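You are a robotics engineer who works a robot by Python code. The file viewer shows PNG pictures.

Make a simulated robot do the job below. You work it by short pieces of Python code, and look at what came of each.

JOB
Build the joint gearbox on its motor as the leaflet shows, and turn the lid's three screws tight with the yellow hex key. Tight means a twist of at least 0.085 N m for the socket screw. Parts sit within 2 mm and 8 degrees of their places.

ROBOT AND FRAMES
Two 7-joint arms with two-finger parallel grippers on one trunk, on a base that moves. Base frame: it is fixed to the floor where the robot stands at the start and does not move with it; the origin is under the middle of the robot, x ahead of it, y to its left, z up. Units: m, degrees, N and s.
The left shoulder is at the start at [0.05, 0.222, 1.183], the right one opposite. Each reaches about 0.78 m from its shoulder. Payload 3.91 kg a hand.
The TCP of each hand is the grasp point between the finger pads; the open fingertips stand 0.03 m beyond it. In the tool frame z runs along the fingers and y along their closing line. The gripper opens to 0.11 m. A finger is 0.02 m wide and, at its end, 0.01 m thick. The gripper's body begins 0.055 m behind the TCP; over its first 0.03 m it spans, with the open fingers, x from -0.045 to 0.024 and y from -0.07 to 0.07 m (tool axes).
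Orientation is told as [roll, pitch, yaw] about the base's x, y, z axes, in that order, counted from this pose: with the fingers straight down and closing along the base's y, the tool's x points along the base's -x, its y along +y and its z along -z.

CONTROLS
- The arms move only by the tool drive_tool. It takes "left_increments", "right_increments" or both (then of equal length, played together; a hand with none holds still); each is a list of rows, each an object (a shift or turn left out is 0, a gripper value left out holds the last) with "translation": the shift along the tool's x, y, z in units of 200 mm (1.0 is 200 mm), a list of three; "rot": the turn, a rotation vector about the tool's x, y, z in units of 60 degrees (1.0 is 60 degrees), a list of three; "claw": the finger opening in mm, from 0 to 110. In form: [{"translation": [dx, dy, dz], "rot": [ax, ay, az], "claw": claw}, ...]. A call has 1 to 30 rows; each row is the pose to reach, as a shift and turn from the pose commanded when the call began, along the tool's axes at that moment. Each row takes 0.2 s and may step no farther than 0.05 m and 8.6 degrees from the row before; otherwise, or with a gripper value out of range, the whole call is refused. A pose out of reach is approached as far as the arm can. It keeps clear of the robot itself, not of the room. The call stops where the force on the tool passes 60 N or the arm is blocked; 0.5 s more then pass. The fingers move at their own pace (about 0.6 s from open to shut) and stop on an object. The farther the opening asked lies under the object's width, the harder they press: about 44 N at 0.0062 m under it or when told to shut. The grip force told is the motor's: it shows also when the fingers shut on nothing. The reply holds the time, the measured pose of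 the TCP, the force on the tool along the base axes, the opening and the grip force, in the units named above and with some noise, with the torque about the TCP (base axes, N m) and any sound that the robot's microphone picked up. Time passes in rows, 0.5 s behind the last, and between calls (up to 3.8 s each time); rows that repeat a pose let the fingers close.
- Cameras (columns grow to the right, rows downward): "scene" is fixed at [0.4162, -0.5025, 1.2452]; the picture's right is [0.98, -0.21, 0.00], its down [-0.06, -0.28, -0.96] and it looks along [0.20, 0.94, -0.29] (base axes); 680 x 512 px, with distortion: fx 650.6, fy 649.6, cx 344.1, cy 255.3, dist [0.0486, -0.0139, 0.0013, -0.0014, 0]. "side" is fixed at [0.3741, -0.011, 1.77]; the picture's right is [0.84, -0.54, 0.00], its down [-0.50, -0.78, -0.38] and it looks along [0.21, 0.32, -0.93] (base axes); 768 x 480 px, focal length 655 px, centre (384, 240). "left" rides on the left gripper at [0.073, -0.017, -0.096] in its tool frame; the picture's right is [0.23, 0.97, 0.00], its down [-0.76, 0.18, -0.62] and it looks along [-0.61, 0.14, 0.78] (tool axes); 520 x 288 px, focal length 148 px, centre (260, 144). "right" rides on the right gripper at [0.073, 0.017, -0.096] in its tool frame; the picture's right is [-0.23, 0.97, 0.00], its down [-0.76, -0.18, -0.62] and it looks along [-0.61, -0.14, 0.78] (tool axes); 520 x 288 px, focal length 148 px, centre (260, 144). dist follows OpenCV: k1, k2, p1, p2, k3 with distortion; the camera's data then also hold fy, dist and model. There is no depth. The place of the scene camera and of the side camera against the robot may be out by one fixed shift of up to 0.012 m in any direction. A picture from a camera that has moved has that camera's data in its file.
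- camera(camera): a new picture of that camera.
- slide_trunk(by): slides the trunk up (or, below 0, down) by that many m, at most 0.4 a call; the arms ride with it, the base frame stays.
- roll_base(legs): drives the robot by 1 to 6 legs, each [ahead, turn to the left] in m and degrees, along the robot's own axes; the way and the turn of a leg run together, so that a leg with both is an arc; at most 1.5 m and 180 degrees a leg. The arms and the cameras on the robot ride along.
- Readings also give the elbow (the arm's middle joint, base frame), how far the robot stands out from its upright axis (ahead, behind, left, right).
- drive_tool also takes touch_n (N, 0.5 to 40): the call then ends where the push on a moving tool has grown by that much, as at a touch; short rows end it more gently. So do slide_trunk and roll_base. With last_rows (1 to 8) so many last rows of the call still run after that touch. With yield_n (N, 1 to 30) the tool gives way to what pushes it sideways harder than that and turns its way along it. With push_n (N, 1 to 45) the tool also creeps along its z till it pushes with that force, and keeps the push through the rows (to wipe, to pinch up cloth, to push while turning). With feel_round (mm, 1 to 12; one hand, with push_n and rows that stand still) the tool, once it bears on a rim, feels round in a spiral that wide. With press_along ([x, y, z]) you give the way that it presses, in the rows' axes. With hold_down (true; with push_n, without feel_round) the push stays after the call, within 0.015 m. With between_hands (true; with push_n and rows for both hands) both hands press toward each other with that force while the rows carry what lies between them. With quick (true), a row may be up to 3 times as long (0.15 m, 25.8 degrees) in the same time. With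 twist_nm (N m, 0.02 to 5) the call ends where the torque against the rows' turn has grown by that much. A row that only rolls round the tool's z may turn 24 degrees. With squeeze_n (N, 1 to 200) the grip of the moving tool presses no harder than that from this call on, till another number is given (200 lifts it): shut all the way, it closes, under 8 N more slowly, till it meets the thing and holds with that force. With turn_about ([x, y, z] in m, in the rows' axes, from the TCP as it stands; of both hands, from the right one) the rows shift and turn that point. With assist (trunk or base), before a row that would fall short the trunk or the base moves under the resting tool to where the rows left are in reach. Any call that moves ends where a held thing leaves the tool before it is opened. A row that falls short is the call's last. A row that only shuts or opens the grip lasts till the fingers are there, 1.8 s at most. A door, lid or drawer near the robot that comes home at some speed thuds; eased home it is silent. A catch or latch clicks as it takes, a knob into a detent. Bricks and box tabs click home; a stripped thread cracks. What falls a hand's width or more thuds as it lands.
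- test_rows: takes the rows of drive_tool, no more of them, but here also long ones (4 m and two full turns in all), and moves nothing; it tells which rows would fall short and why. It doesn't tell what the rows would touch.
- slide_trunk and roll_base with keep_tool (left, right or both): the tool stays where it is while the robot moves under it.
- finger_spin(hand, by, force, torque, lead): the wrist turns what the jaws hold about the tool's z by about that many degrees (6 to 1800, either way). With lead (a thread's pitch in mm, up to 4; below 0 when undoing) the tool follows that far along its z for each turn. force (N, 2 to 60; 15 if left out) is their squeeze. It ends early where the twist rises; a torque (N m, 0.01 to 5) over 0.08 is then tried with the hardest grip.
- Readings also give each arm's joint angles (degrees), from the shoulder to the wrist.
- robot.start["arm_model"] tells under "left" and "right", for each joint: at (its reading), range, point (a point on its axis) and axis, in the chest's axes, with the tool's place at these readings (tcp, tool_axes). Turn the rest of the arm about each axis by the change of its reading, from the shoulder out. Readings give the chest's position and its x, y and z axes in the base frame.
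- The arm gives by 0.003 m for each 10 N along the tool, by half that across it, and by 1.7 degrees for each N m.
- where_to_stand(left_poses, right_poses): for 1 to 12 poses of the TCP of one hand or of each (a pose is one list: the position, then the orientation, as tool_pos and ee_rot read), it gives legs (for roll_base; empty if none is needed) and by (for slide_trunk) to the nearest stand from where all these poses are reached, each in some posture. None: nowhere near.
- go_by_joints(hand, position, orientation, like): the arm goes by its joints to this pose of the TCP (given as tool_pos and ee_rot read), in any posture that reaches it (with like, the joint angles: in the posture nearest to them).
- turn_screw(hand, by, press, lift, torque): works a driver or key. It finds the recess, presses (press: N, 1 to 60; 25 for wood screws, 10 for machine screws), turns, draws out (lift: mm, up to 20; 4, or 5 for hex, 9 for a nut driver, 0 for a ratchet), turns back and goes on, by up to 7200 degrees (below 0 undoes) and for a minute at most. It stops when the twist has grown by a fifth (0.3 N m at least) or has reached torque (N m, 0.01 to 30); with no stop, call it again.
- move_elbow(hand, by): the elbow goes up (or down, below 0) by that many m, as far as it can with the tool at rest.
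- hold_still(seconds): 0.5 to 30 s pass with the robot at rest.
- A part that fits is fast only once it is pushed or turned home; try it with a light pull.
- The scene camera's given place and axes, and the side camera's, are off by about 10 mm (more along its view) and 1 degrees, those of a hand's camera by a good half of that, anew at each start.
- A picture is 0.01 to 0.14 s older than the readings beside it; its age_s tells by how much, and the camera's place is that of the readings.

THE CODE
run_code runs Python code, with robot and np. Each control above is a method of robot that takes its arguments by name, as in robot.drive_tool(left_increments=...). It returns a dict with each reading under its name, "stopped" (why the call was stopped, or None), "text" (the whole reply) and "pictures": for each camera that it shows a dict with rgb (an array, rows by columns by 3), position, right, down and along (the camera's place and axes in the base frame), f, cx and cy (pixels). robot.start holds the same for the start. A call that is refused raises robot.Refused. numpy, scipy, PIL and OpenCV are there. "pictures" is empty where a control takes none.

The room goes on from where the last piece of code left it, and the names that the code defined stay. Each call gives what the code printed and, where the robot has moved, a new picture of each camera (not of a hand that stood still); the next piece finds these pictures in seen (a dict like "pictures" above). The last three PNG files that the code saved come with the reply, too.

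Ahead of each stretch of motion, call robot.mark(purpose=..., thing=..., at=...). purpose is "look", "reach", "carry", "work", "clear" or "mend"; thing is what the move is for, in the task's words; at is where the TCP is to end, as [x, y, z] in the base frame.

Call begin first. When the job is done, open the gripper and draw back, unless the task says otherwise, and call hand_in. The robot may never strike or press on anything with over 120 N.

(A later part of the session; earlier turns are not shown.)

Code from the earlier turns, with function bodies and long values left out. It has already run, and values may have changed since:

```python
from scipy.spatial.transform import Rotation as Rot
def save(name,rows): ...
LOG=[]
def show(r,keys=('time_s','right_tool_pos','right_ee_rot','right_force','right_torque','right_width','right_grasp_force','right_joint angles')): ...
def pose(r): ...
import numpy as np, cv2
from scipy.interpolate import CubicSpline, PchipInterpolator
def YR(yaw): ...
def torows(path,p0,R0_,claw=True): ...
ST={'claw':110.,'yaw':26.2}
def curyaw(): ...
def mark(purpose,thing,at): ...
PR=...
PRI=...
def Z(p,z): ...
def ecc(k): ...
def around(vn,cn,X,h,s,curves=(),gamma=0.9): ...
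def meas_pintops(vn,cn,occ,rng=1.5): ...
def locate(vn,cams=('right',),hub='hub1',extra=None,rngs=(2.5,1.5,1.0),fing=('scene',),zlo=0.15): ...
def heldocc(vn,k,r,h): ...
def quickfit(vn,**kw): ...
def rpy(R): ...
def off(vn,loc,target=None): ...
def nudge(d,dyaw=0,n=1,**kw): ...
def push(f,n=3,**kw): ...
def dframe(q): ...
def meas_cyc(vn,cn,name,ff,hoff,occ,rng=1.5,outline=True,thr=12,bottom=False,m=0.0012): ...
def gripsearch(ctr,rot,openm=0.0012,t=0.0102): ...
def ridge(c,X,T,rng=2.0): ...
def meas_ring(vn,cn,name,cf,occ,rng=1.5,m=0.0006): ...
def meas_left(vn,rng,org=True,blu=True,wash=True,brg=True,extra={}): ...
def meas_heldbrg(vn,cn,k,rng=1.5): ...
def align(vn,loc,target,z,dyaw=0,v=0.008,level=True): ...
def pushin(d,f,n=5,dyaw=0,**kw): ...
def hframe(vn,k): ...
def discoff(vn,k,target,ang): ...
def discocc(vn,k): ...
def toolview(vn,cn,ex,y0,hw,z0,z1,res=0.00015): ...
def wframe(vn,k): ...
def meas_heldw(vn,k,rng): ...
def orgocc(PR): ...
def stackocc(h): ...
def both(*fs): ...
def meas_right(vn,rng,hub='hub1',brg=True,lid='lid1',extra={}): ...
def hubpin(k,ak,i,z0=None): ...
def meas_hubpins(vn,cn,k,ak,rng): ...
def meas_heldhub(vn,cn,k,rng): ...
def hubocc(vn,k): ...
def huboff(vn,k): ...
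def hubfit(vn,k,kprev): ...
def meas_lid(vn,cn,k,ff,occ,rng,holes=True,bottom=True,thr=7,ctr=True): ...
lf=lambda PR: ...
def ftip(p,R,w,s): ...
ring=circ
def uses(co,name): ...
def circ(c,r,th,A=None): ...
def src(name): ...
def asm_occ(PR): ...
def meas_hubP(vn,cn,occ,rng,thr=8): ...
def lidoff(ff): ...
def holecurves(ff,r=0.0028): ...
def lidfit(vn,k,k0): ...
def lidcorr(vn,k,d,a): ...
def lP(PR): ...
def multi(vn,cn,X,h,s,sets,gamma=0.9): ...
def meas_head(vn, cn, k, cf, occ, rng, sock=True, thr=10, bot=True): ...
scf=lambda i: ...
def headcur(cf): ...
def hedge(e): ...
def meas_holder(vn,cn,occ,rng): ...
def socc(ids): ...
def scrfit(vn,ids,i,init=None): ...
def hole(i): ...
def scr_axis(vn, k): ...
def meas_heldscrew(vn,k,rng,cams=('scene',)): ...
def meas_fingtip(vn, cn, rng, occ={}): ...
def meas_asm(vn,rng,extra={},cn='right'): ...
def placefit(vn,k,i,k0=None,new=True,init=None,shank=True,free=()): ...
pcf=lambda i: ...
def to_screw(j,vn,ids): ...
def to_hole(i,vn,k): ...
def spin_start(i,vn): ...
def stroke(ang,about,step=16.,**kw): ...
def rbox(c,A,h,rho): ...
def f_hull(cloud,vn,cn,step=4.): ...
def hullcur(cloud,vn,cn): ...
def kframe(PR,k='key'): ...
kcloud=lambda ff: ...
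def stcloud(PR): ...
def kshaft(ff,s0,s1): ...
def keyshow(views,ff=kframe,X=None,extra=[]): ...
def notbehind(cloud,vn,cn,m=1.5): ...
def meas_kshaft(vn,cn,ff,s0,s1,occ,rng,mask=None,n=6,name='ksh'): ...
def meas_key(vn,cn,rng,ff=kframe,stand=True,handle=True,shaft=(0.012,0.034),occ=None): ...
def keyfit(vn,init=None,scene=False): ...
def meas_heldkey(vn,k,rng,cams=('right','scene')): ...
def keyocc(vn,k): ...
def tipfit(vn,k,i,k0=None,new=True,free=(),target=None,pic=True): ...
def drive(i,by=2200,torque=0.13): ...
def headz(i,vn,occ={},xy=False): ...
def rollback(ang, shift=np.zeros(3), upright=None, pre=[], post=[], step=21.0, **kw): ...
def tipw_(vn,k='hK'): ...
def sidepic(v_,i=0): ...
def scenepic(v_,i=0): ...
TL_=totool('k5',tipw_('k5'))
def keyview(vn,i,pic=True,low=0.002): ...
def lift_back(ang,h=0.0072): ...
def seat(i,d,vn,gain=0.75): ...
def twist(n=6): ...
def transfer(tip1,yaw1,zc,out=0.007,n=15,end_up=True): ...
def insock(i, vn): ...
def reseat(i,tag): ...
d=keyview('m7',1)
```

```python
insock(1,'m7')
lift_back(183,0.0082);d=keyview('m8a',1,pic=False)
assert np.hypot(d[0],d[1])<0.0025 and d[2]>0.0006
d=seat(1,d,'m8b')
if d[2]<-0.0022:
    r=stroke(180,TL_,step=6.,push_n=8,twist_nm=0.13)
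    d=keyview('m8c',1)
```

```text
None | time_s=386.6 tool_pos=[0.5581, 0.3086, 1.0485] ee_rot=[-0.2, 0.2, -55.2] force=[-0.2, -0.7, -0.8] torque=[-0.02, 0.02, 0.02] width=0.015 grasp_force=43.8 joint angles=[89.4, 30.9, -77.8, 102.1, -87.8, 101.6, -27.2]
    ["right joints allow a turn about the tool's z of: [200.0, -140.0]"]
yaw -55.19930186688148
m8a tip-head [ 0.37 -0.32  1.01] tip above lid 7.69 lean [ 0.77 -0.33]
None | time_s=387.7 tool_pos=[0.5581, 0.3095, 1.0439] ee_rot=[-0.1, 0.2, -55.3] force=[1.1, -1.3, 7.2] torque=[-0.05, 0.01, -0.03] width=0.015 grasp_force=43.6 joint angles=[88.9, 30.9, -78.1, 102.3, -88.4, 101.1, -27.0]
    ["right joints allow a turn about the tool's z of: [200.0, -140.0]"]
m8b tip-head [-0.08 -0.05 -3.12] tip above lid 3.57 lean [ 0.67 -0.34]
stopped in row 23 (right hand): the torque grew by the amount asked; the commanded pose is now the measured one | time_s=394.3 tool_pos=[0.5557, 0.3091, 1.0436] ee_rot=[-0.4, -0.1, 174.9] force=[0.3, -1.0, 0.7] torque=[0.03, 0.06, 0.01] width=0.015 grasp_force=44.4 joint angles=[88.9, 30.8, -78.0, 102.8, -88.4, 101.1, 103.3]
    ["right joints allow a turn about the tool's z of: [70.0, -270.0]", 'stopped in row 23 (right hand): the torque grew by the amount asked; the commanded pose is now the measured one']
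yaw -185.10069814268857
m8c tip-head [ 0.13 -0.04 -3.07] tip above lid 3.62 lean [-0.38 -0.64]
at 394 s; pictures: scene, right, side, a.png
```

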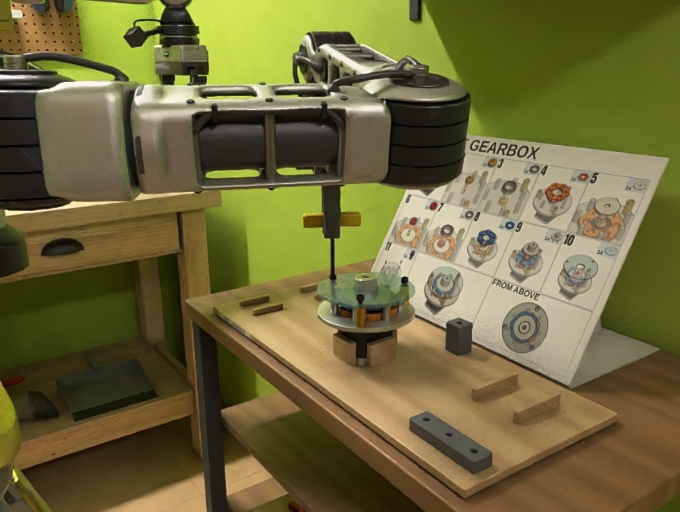

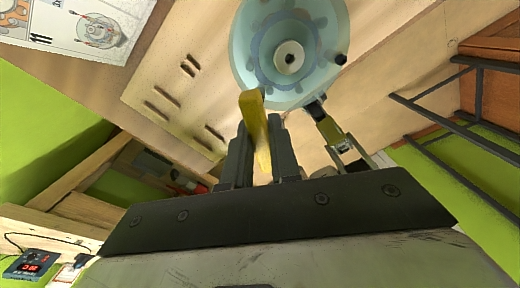

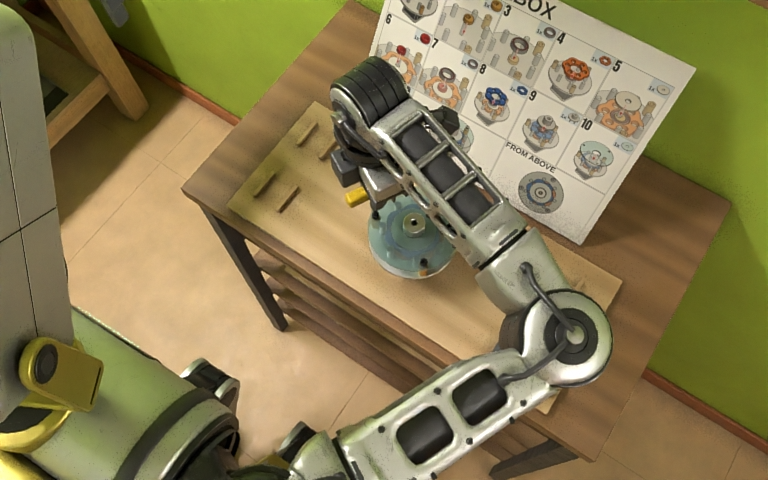

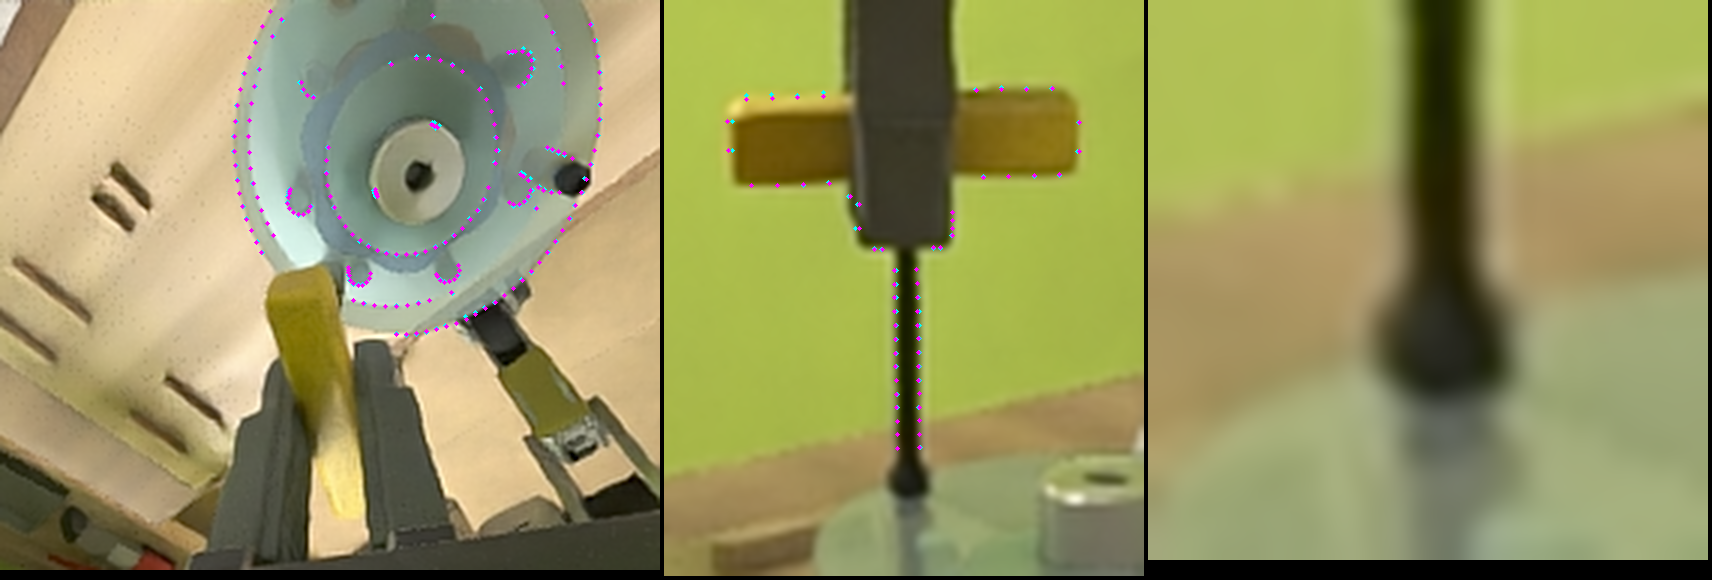

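```python
r=stroke(8,TL_,step=2.,push_n=8,twist_nm=0.2)
```

```text
None | time_s=396.3 tool_pos=[0.5554, 0.3095, 1.0436] ee_rot=[-0.3, 0.2, 167.5] force=[0.3, -1.0, 7.5] torque=[-0.11, 0.06, 0.16] width=0.015 grasp_force=43.8 joint angles=[88.9, 30.7, -78.1, 102.8, -88.6, 101.1, 110.8]
    ["right joints allow a turn about the tool's z of: [60.0, -280.0]"]
yaw -192.4989527950056
at 396 s; pictures: scene, right, side
```

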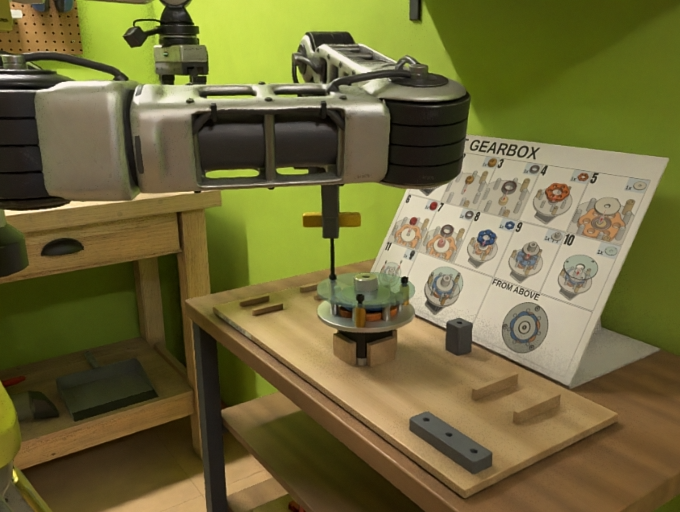

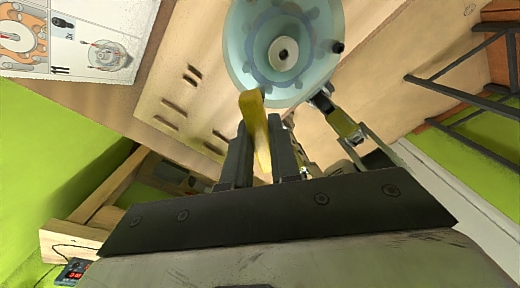

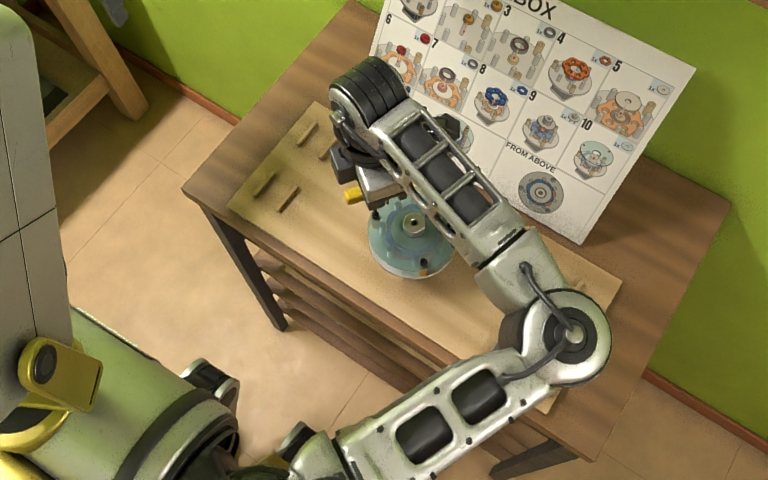

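```python
def transfer(tip1,yaw1,zc,out=0.007,n=15,ease=0.):
    p,R=pose(LOG[-1]);y0=curyaw();t0=p+R@TL_
    rot0=Rot.from_matrix(R@YR(y0).T).as_rotvec();y1=y0+ease
    D=tip1-t0;K=np.array([np.r_[t0+[0,0,out],y1,1],np.r_[Z(t0+D*0.15,zc-0.001),y1+(yaw1-y1)*.2,.8],np.r_[Z(t0+D*0.55,zc),y1+(yaw1-y1)*.55,.45],np.r_[Z(t0+D*0.95,max(zc-0.002,tip1[2])),y1+(yaw1-y1)*.88,.1],np.r_[tip1,yaw1,0]])
    f=PchipInterpolator([0,.2,.55,.88,1],K);sp=np.ones(n);sp[0]=sp[-1]=0.4;sp[-2]=0.75
    Q=np.vstack([np.r_[t0+[0,0,out*0.3],y1,1],K[0],f(np.cumsum(sp)/sp.sum())])
    path=[]
    for q in Q:
        Rq=Rot.from_rotvec(rot0*q[4]).as_matrix()@YR(q[3]);path.append((q[:3]-Rq@TL_,Rq,None))
    r=robot.drive_tool(right_increments=torows(path,p,R,False),quick=bool(abs(np.diff(Q[:,3])).max()>8));LOG.append(r)
    ST['yaw']=yaw1;show(r);print('yaw',curyaw());return r
tip1=PR['P2']+[0,0,0.0062]
mark('carry','hex key',tip1-YR(63)@TL_)
r=transfer(tip1,63,0.978,out=0.009,ease=2.)
d=keyview('n1',2)
```

```text
None | time_s=400.2 tool_pos=[0.5726, 0.2187, 1.0534] ee_rot=[0.1, 0.3, 62.6] force=[1.0, -0.6, -0.2] torque=[0.0, 0.01, -0.04] width=0.015 grasp_force=43.6 joint angles=[89.2, 47.9, -75.3, 113.2, -84.7, 103.4, -150.6]
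    ["right joints allow a turn about the tool's z of: [320.0, -20.0]"]
yaw 62.59947640308522
n1 tip-head [-2.63  0.1   3.17] tip above lid 13.03 lean [0.23 0.84]
at 400 s; pictures: scene, right, side, a.png
```

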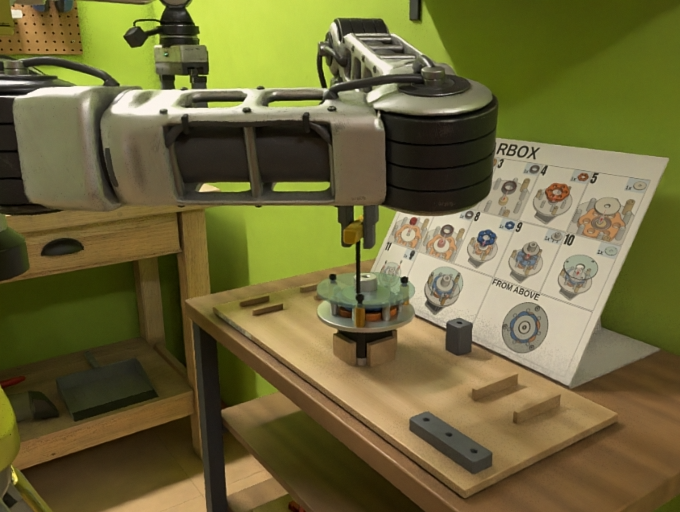

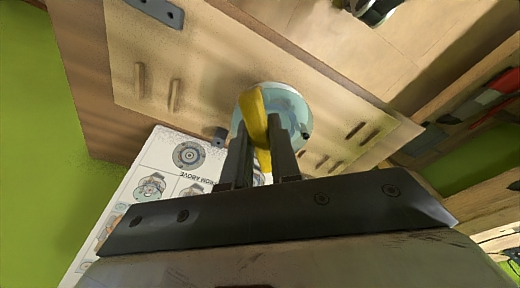

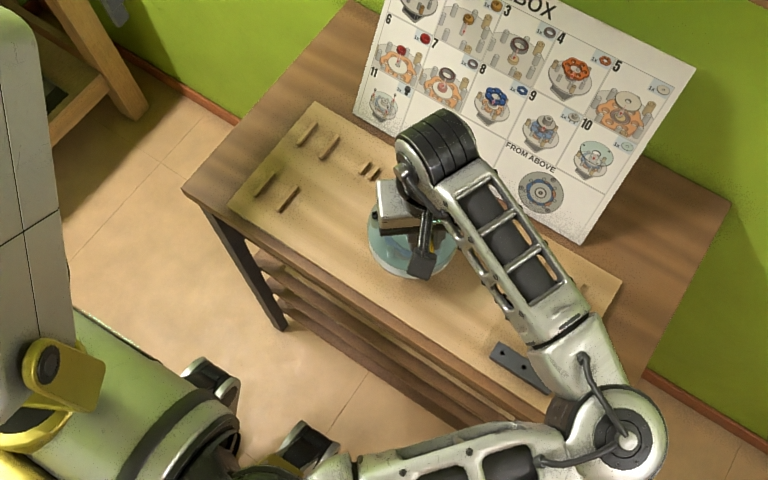

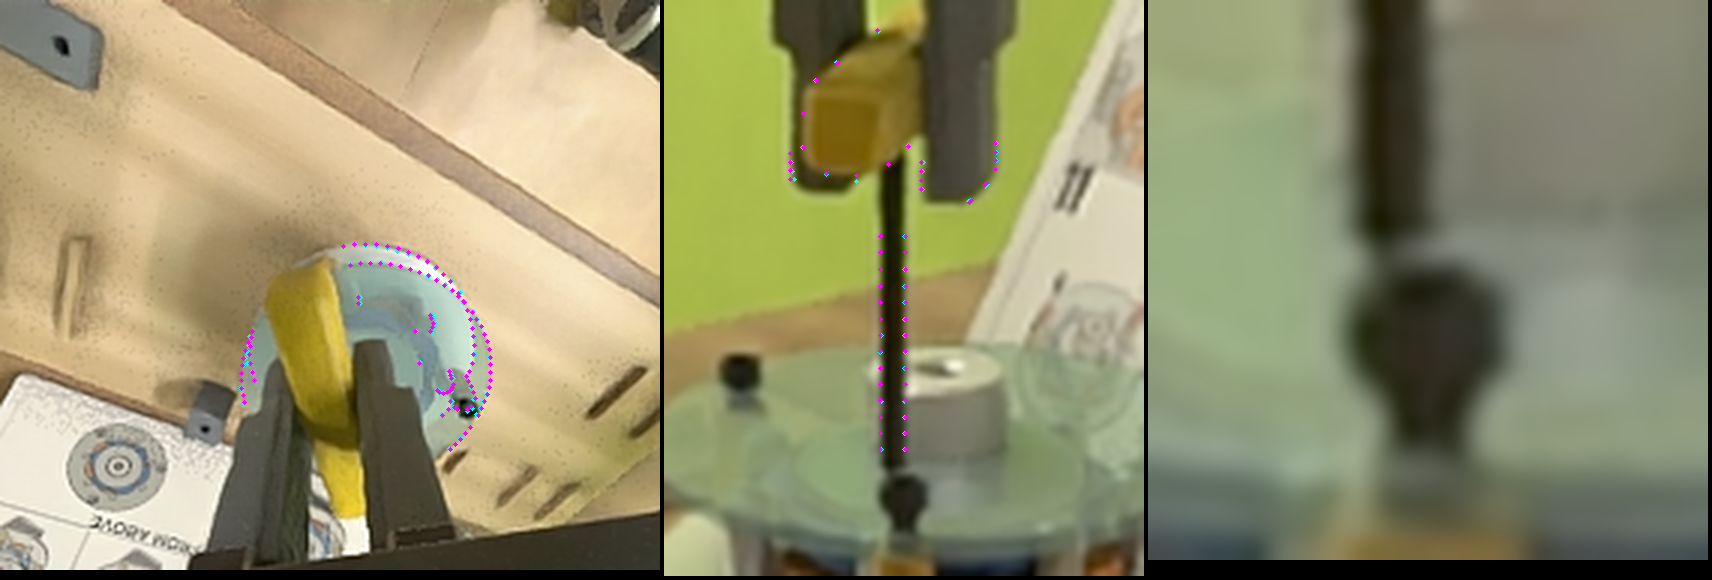

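```python
dd=-d*0.72;dd[2]=-0.0008
r=nudge(dd)
d=keyview('n2',2,pic=False)
mark('work','screw',pose(LOG[-1])[0]-[0,0,0.009])
if np.hypot(d[0],d[1])<0.0016: d=seat(2,d,'n3',0.7)
```

```text
None | time_s=400.7 tool_pos=[0.5736, 0.2178, 1.0529] ee_rot=[0.2, 0.3, 62.5] force=[0.1, -0.2, -0.5] torque=[0.02, 0.0, -0.01] width=0.015 grasp_force=44.6 joint angles=[89.2, 48.0, -75.4, 112.7, -84.8, 103.4, -151.0]
    ["right joints allow a turn about the tool's z of: [320.0, -20.0]"]
n2 tip-head [-0.16 -0.41  3.12] tip above lid 12.98 lean [0.32 0.77]
None | time_s=402.1 tool_pos=[0.5734, 0.2184, 1.047] ee_rot=[0.2, 0.2, 62.5] force=[-1.3, 0.7, 5.9] torque=[0.0, 0.15, 0.02] width=0.015 grasp_force=44.1 joint angles=[88.4, 48.1, -75.7, 112.8, -85.5, 102.7, -151.2]
    ["right joints allow a turn about the tool's z of: [320.0, -20.0]"]
n3 tip-head [-0.31 -0.2  -2.78] tip above lid 7.08 lean [0.4  0.61]
at 402 s; pictures: scene, right, side, a.png
```

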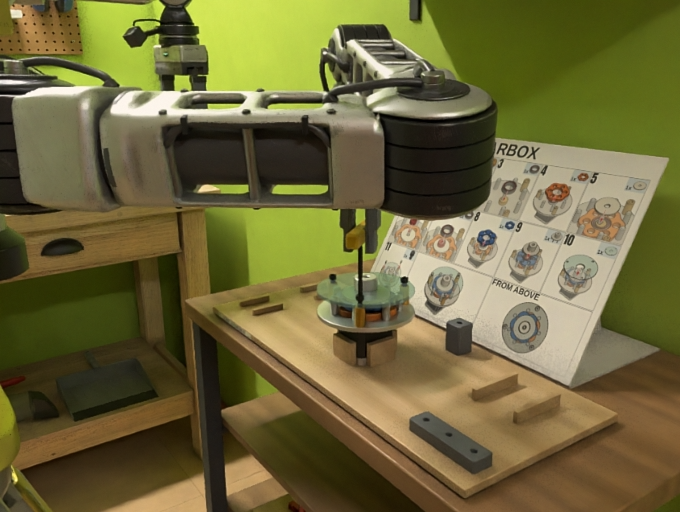

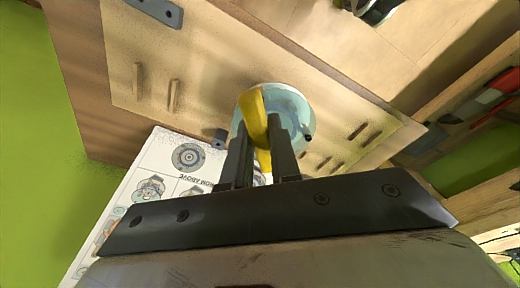

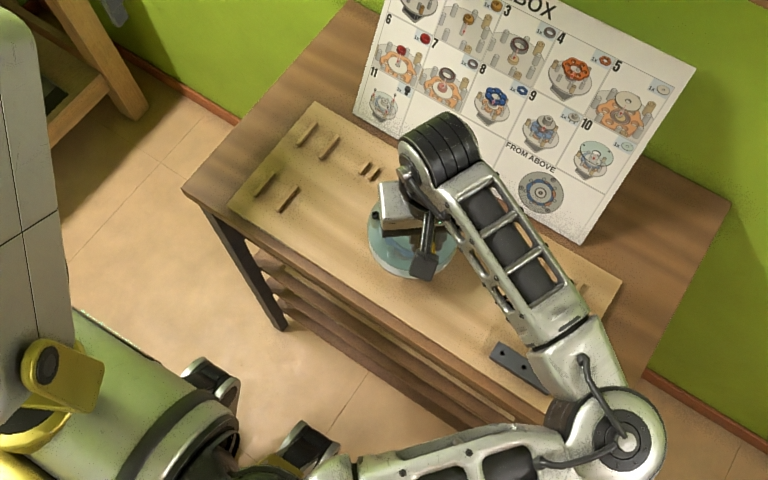

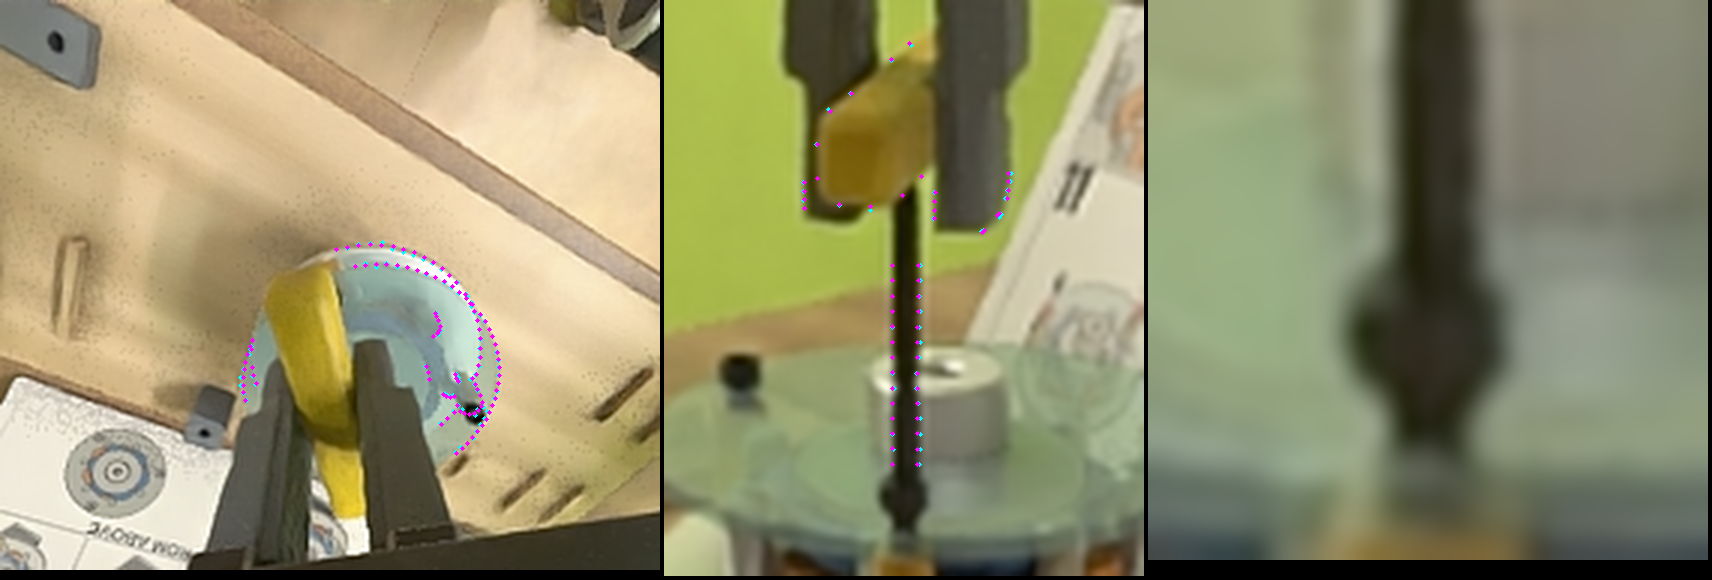

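```python
insock(2,'n3')
for s_ in range(3):
    r=stroke(302,TL_,step=16.,push_n=6,twist_nm=0.1)
    d=keyview('n%dc'%(s_+4),2);insock(2,'n%dc'%(s_+4))
    if r['stopped'] or d[2]>-0.0033: print('check');break
    d=reseat(2,'n%d'%(s_+5))
    if d[2]>-0.0022: print('not seated');break
```

```text
None | time_s=406.4 tool_pos=[0.5726, 0.2168, 1.0471] ee_rot=[0.3, -0.6, 120.8] force=[-2.0, 0.5, 6.7] torque=[0.01, 0.14, 0.03] width=0.015 grasp_force=44.0 joint angles=[88.7, 48.6, -76.1, 113.2, -85.1, 101.9, 150.4]
    ["right joints allow a turn about the tool's z of: [20.0, -320.0]"]
yaw -239.19685843605896
n4c tip-head [-0.12 -0.37 -3.58] tip above lid 6.5 lean [0.16 0.11]
None | time_s=410.0 tool_pos=[0.5747, 0.218, 1.0527] ee_rot=[0.1, 0.2, 62.5] force=[0.2, 0.1, -0.3] torque=[0.02, 0.0, 0.0] width=0.015 grasp_force=43.9 joint angles=[86.1, 47.9, -73.4, 113.0, -86.7, 103.8, -151.1]
    ["right joints allow a turn about the tool's z of: [320.0, -20.0]"]
yaw 62.49965093450405
n5a tip-head [0.51 0.   1.71] tip above lid 11.21 lean [0.48 0.6 ]
None | time_s=411.1 tool_pos=[0.5746, 0.2174, 1.0466] ee_rot=[0.2, 0.2, 62.5] force=[0.1, 0.0, 4.7] torque=[-0.04, -0.01, 0.04] width=0.015 grasp_force=44.1 joint angles=[85.4, 48.0, -73.8, 113.3, -87.4, 103.2, -151.2]
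    ["right joints allow a turn about the tool's z of: [320.0, -20.0]"]
n5b tip-head [-0.12 -0.3  -3.13] tip above lid 6.36 lean [0.41 0.72]
None | time_s=415.4 tool_pos=[0.5716, 0.2179, 1.0468] ee_rot=[0.1, 0.1, 120.7] force=[-1.2, -0.4, 4.9] torque=[-0.04, 0.1, 0.01] width=0.015 grasp_force=43.8 joint angles=[83.9, 47.8, -72.1, 113.7, -88.2, 104.0, 151.0]
    ["right joints allow a turn about the tool's z of: [20.0, -320.0]"]
yaw -239.30017453301377
n5c tip-head [ 0.1  -0.27 -3.67] tip above lid 5.82 lean [-0.19  0.48]
None | time_s=419.2 tool_pos=[0.5731, 0.2182, 1.0519] ee_rot=[-0.1, 0.1, 62.7] force=[0.2, 0.3, 0.1] torque=[0.03, -0.01, 0.03] width=0.015 grasp_force=44.0 joint angles=[86.1, 47.9, -73.6, 113.4, -86.8, 103.7, -151.0]
    ["right joints allow a turn about the tool's z of: [320.0, -20.0]"]
yaw 62.70017453301381
n6a tip-head [-0.74  0.28  2.3 ] tip above lid 11.12 lean [0.33 0.67]
None | time_s=420.6 tool_pos=[0.5733, 0.2177, 1.0462] ee_rot=[-0.1, 0.2, 62.6] force=[-0.5, -0.4, 7.0] torque=[-0.05, 0.04, 0.01] width=0.015 grasp_force=44.1 joint angles=[85.4, 48.0, -73.9, 113.5, -87.7, 103.0, -151.2]
    ["right joints allow a turn about the tool's z of: [320.0, -20.0]"]
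n6b tip-head [-0.18 -0.11 -3.31] tip above lid 5.51 lean [0.14 0.6 ]
None | time_s=424.9 tool_pos=[0.5714, 0.2174, 1.0449] ee_rot=[0.0, -0.1, 120.8] force=[0.4, -0.2, 4.1] torque=[-0.01, -0.02, 0.01] width=0.015 grasp_force=43.7 joint angles=[83.8, 48.1, -72.0, 114.1, -88.4, 103.7, 150.9]
    ["right joints allow a turn about the tool's z of: [20.0, -320.0]"]
yaw -239.2
n6c tip-head [-0.03 -0.1  -3.96] tip above lid 4.86 lean [-0.34  0.14]
None | time_s=428.6 tool_pos=[0.5721, 0.2175, 1.0505] ee_rot=[0.1, 0.1, 62.6] force=[0.0, 0.0, -0.2] torque=[0.0, -0.01, 0.02] width=0.015 grasp_force=44.1 joint angles=[86.1, 48.1, -73.8, 113.5, -87.0, 103.3, -151.1]
    ["right joints allow a turn about the tool's z of: [320.0, -20.0]"]
yaw 62.599825466986196
n7a tip-head [-0.6  -0.16  1.92] tip above lid 9.78 lean [0.32 0.53]
None | time_s=430.0 tool_pos=[0.5734, 0.2183, 1.0453] ee_rot=[0.0, 0.1, 62.4] force=[0.7, -2.2, 7.8] torque=[-0.21, 0.08, 0.01] width=0.015 grasp_force=43.8 joint angles=[85.4, 48.1, -74.2, 113.5, -87.8, 102.8, -151.0]
    ["right joints allow a turn about the tool's z of: [320.0, -20.0]"]
n7b tip-head [-0.12  0.14 -3.45] tip above lid 4.42 lean [0.2  0.76]
at 430 s; pictures: scene, side, a.png
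```

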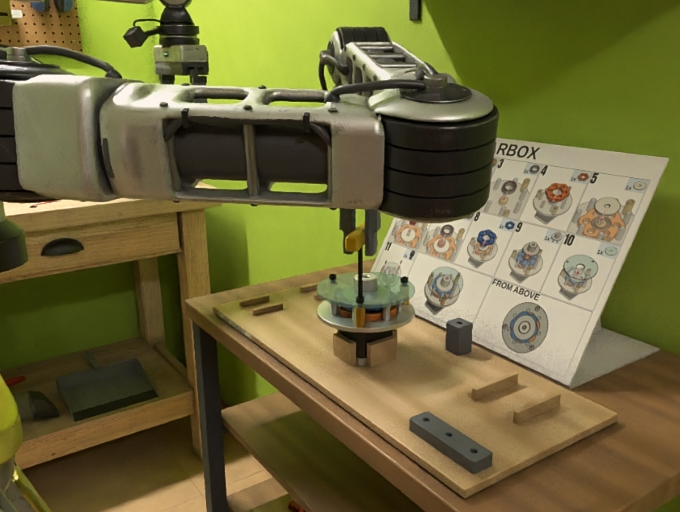

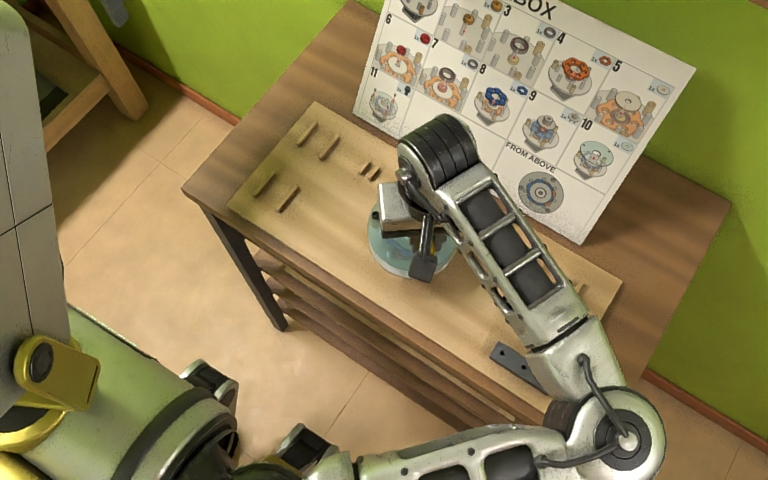

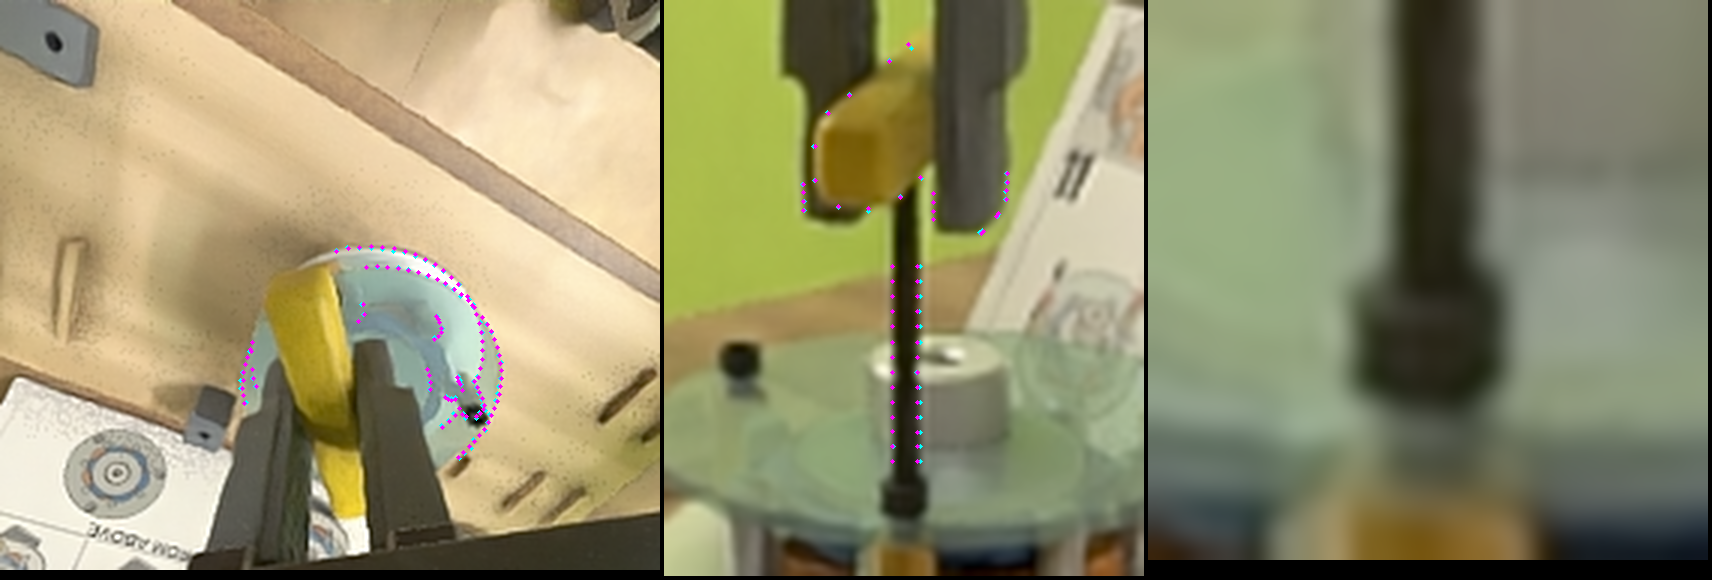

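```python
r=stroke(302,TL_,step=14.,push_n=7,twist_nm=0.12)
d=keyview('n8',2);insock(2,'n8')
if not r['stopped']:
    lift_back(243,0.0082);d=keyview('n9a',2,pic=False)
    assert np.hypot(d[0],d[1])<0.0025 and d[2]>0.0006
    d=seat(2,d,'n9b')
    if d[2]<-0.0022:
        r=stroke(225,TL_,step=7.5,push_n=8,twist_nm=0.13)
        d=keyview('n9c',2)
```

```text
None | time_s=434.9 tool_pos=[0.5714, 0.2175, 1.0445] ee_rot=[0.2, -0.2, 120.5] force=[-0.6, -1.2, 6.3] torque=[-0.09, -0.03, 0.01] width=0.015 grasp_force=43.9 joint angles=[83.3, 48.0, -71.9, 113.8, -88.5, 103.7, 151.0]
    ["right joints allow a turn about the tool's z of: [20.0, -320.0]"]
yaw -239.49930186688147
n8 tip-head [-0.04  0.02 -3.95] tip above lid 3.91 lean [-0.    0.19]
None | time_s=438.3 tool_pos=[0.574, 0.2173, 1.0505] ee_rot=[-0.1, 0.4, 3.5] force=[0.0, 0.1, -0.1] torque=[-0.01, -0.02, 0.02] width=0.015 grasp_force=43.8 joint angles=[86.8, 48.2, -75.0, 113.2, -86.7, 102.6, -92.2]
    ["right joints allow a turn about the tool's z of: [260.0, -80.0]"]
yaw 3.5006981267386332
n9a tip-head [-0.81  1.5   2.45] tip above lid 9.36 lean [0.78 0.31]
None | time_s=439.6 tool_pos=[0.5738, 0.2176, 1.0445] ee_rot=[-0.1, 0.3, 3.5] force=[-0.8, -0.4, 7.4] torque=[-0.02, 0.05, 0.01] width=0.015 grasp_force=43.9 joint angles=[86.0, 48.6, -75.2, 113.4, -87.5, 102.0, -92.5]
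    ["right joints allow a turn about the tool's z of: [260.0, -80.0]"]
n9b tip-head [-0.12  0.37 -2.98] tip above lid 3.93 lean [0.68 0.3 ]
stopped in row 19 (right hand): the torque grew by the amount asked; the commanded pose is now the measured one | time_s=444.9 tool_pos=[0.5717, 0.2156, 1.0435] ee_rot=[-0.3, 0.0, -132.1] force=[1.2, 0.1, -0.2] torque=[0.01, -0.02, 0.04] width=0.015 grasp_force=43.8 joint angles=[85.1, 48.9, -74.0, 114.3, -87.6, 102.4, 43.3]
    ["right joints allow a turn about the tool's z of: [130.0, -210.0]", 'stopped in row 19 (right hand): the torque grew by the amount asked; the commanded pose is now the measured one']
yaw -132.1
<string>:25: RuntimeWarning: invalid value encountered in arccos
n9c tip-head [-0.15  0.71 -3.13] tip above lid 3.78 lean [ 0.08 -0.55]
at 445 s; pictures: scene, right, side, a.png
```

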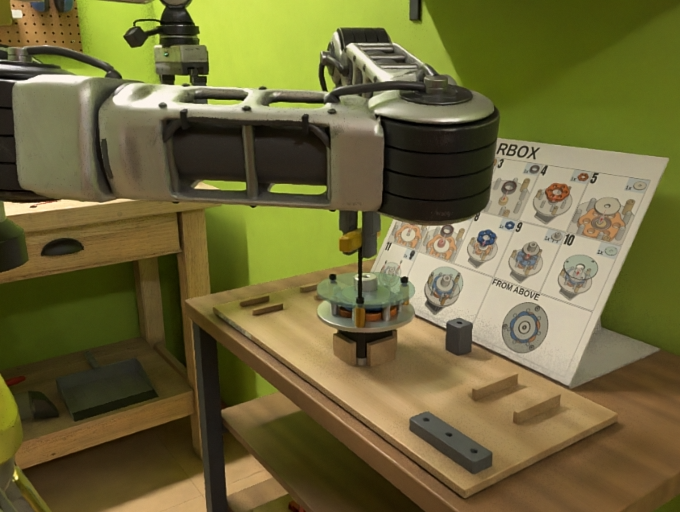

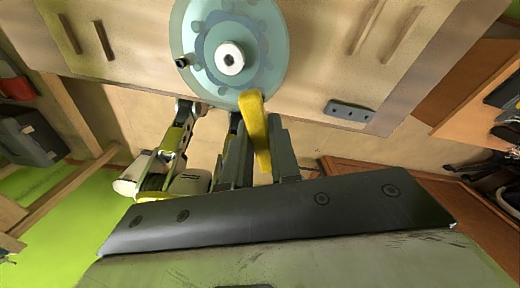

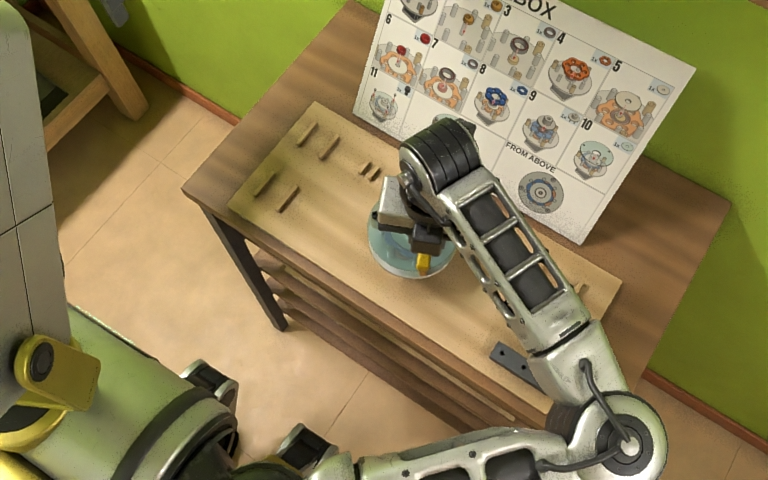

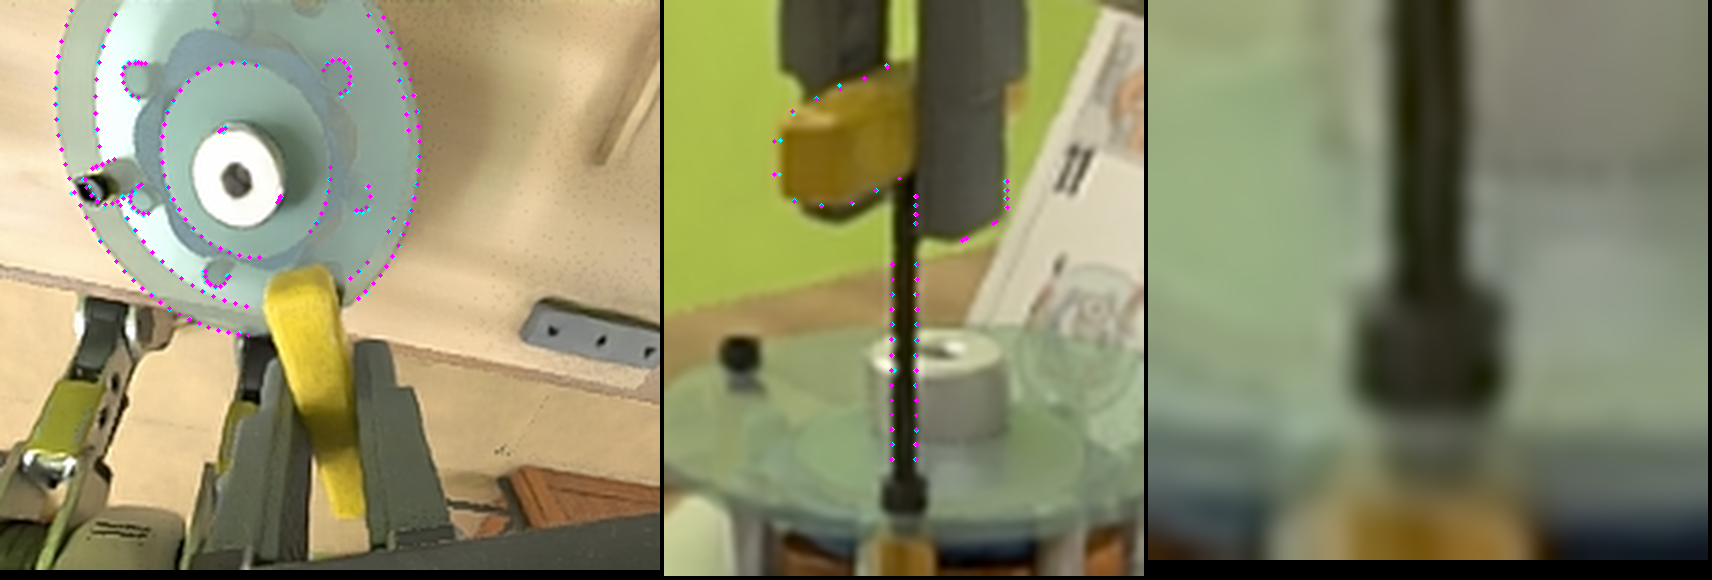

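```python
r=stroke(8,TL_,step=2.,push_n=8,twist_nm=0.2)
PR['sth']=np.r_[PR['stand'][:2],0.0035];PRI['sth']=(PR['sth'].copy(),np.array([.001,.001,.001]))
SH=[('k4','right'),('k7','right'),('k10','right'),('k13','right'),('k14','right'),('m2','right'),('n3','right'),('m7','scene'),('m7','side')]
Xs=PR['stand'][:3]
save('a.png',[[around(v_,cn,Xs,20,9,[ring(np.r_[PR['sth'][:2],Xs[2]],PR['sth'][2])] if j else [],gamma=0.6) for v_,cn in SH[:5]] for j in (0,1)]+[[around(v_,cn,Xs,20,9,[ring(np.r_[PR['sth'][:2],Xs[2]],PR['sth'][2])],gamma=0.6) for v_,cn in SH[5:]]])
```

```text
None | time_s=446.9 tool_pos=[0.5719, 0.2158, 1.0434] ee_rot=[-0.4, -0.3, -139.7] force=[-1.6, -0.3, 7.4] torque=[-0.13, 0.13, 0.17] width=0.015 grasp_force=43.7 joint angles=[85.0, 48.8, -74.0, 113.9, -87.5, 102.4, 50.8]
    ["right joints allow a turn about the tool's z of: [120.0, -220.0]"]
yaw -139.70209441955822
at 447 s; pictures: scene, right, side, a.png
```

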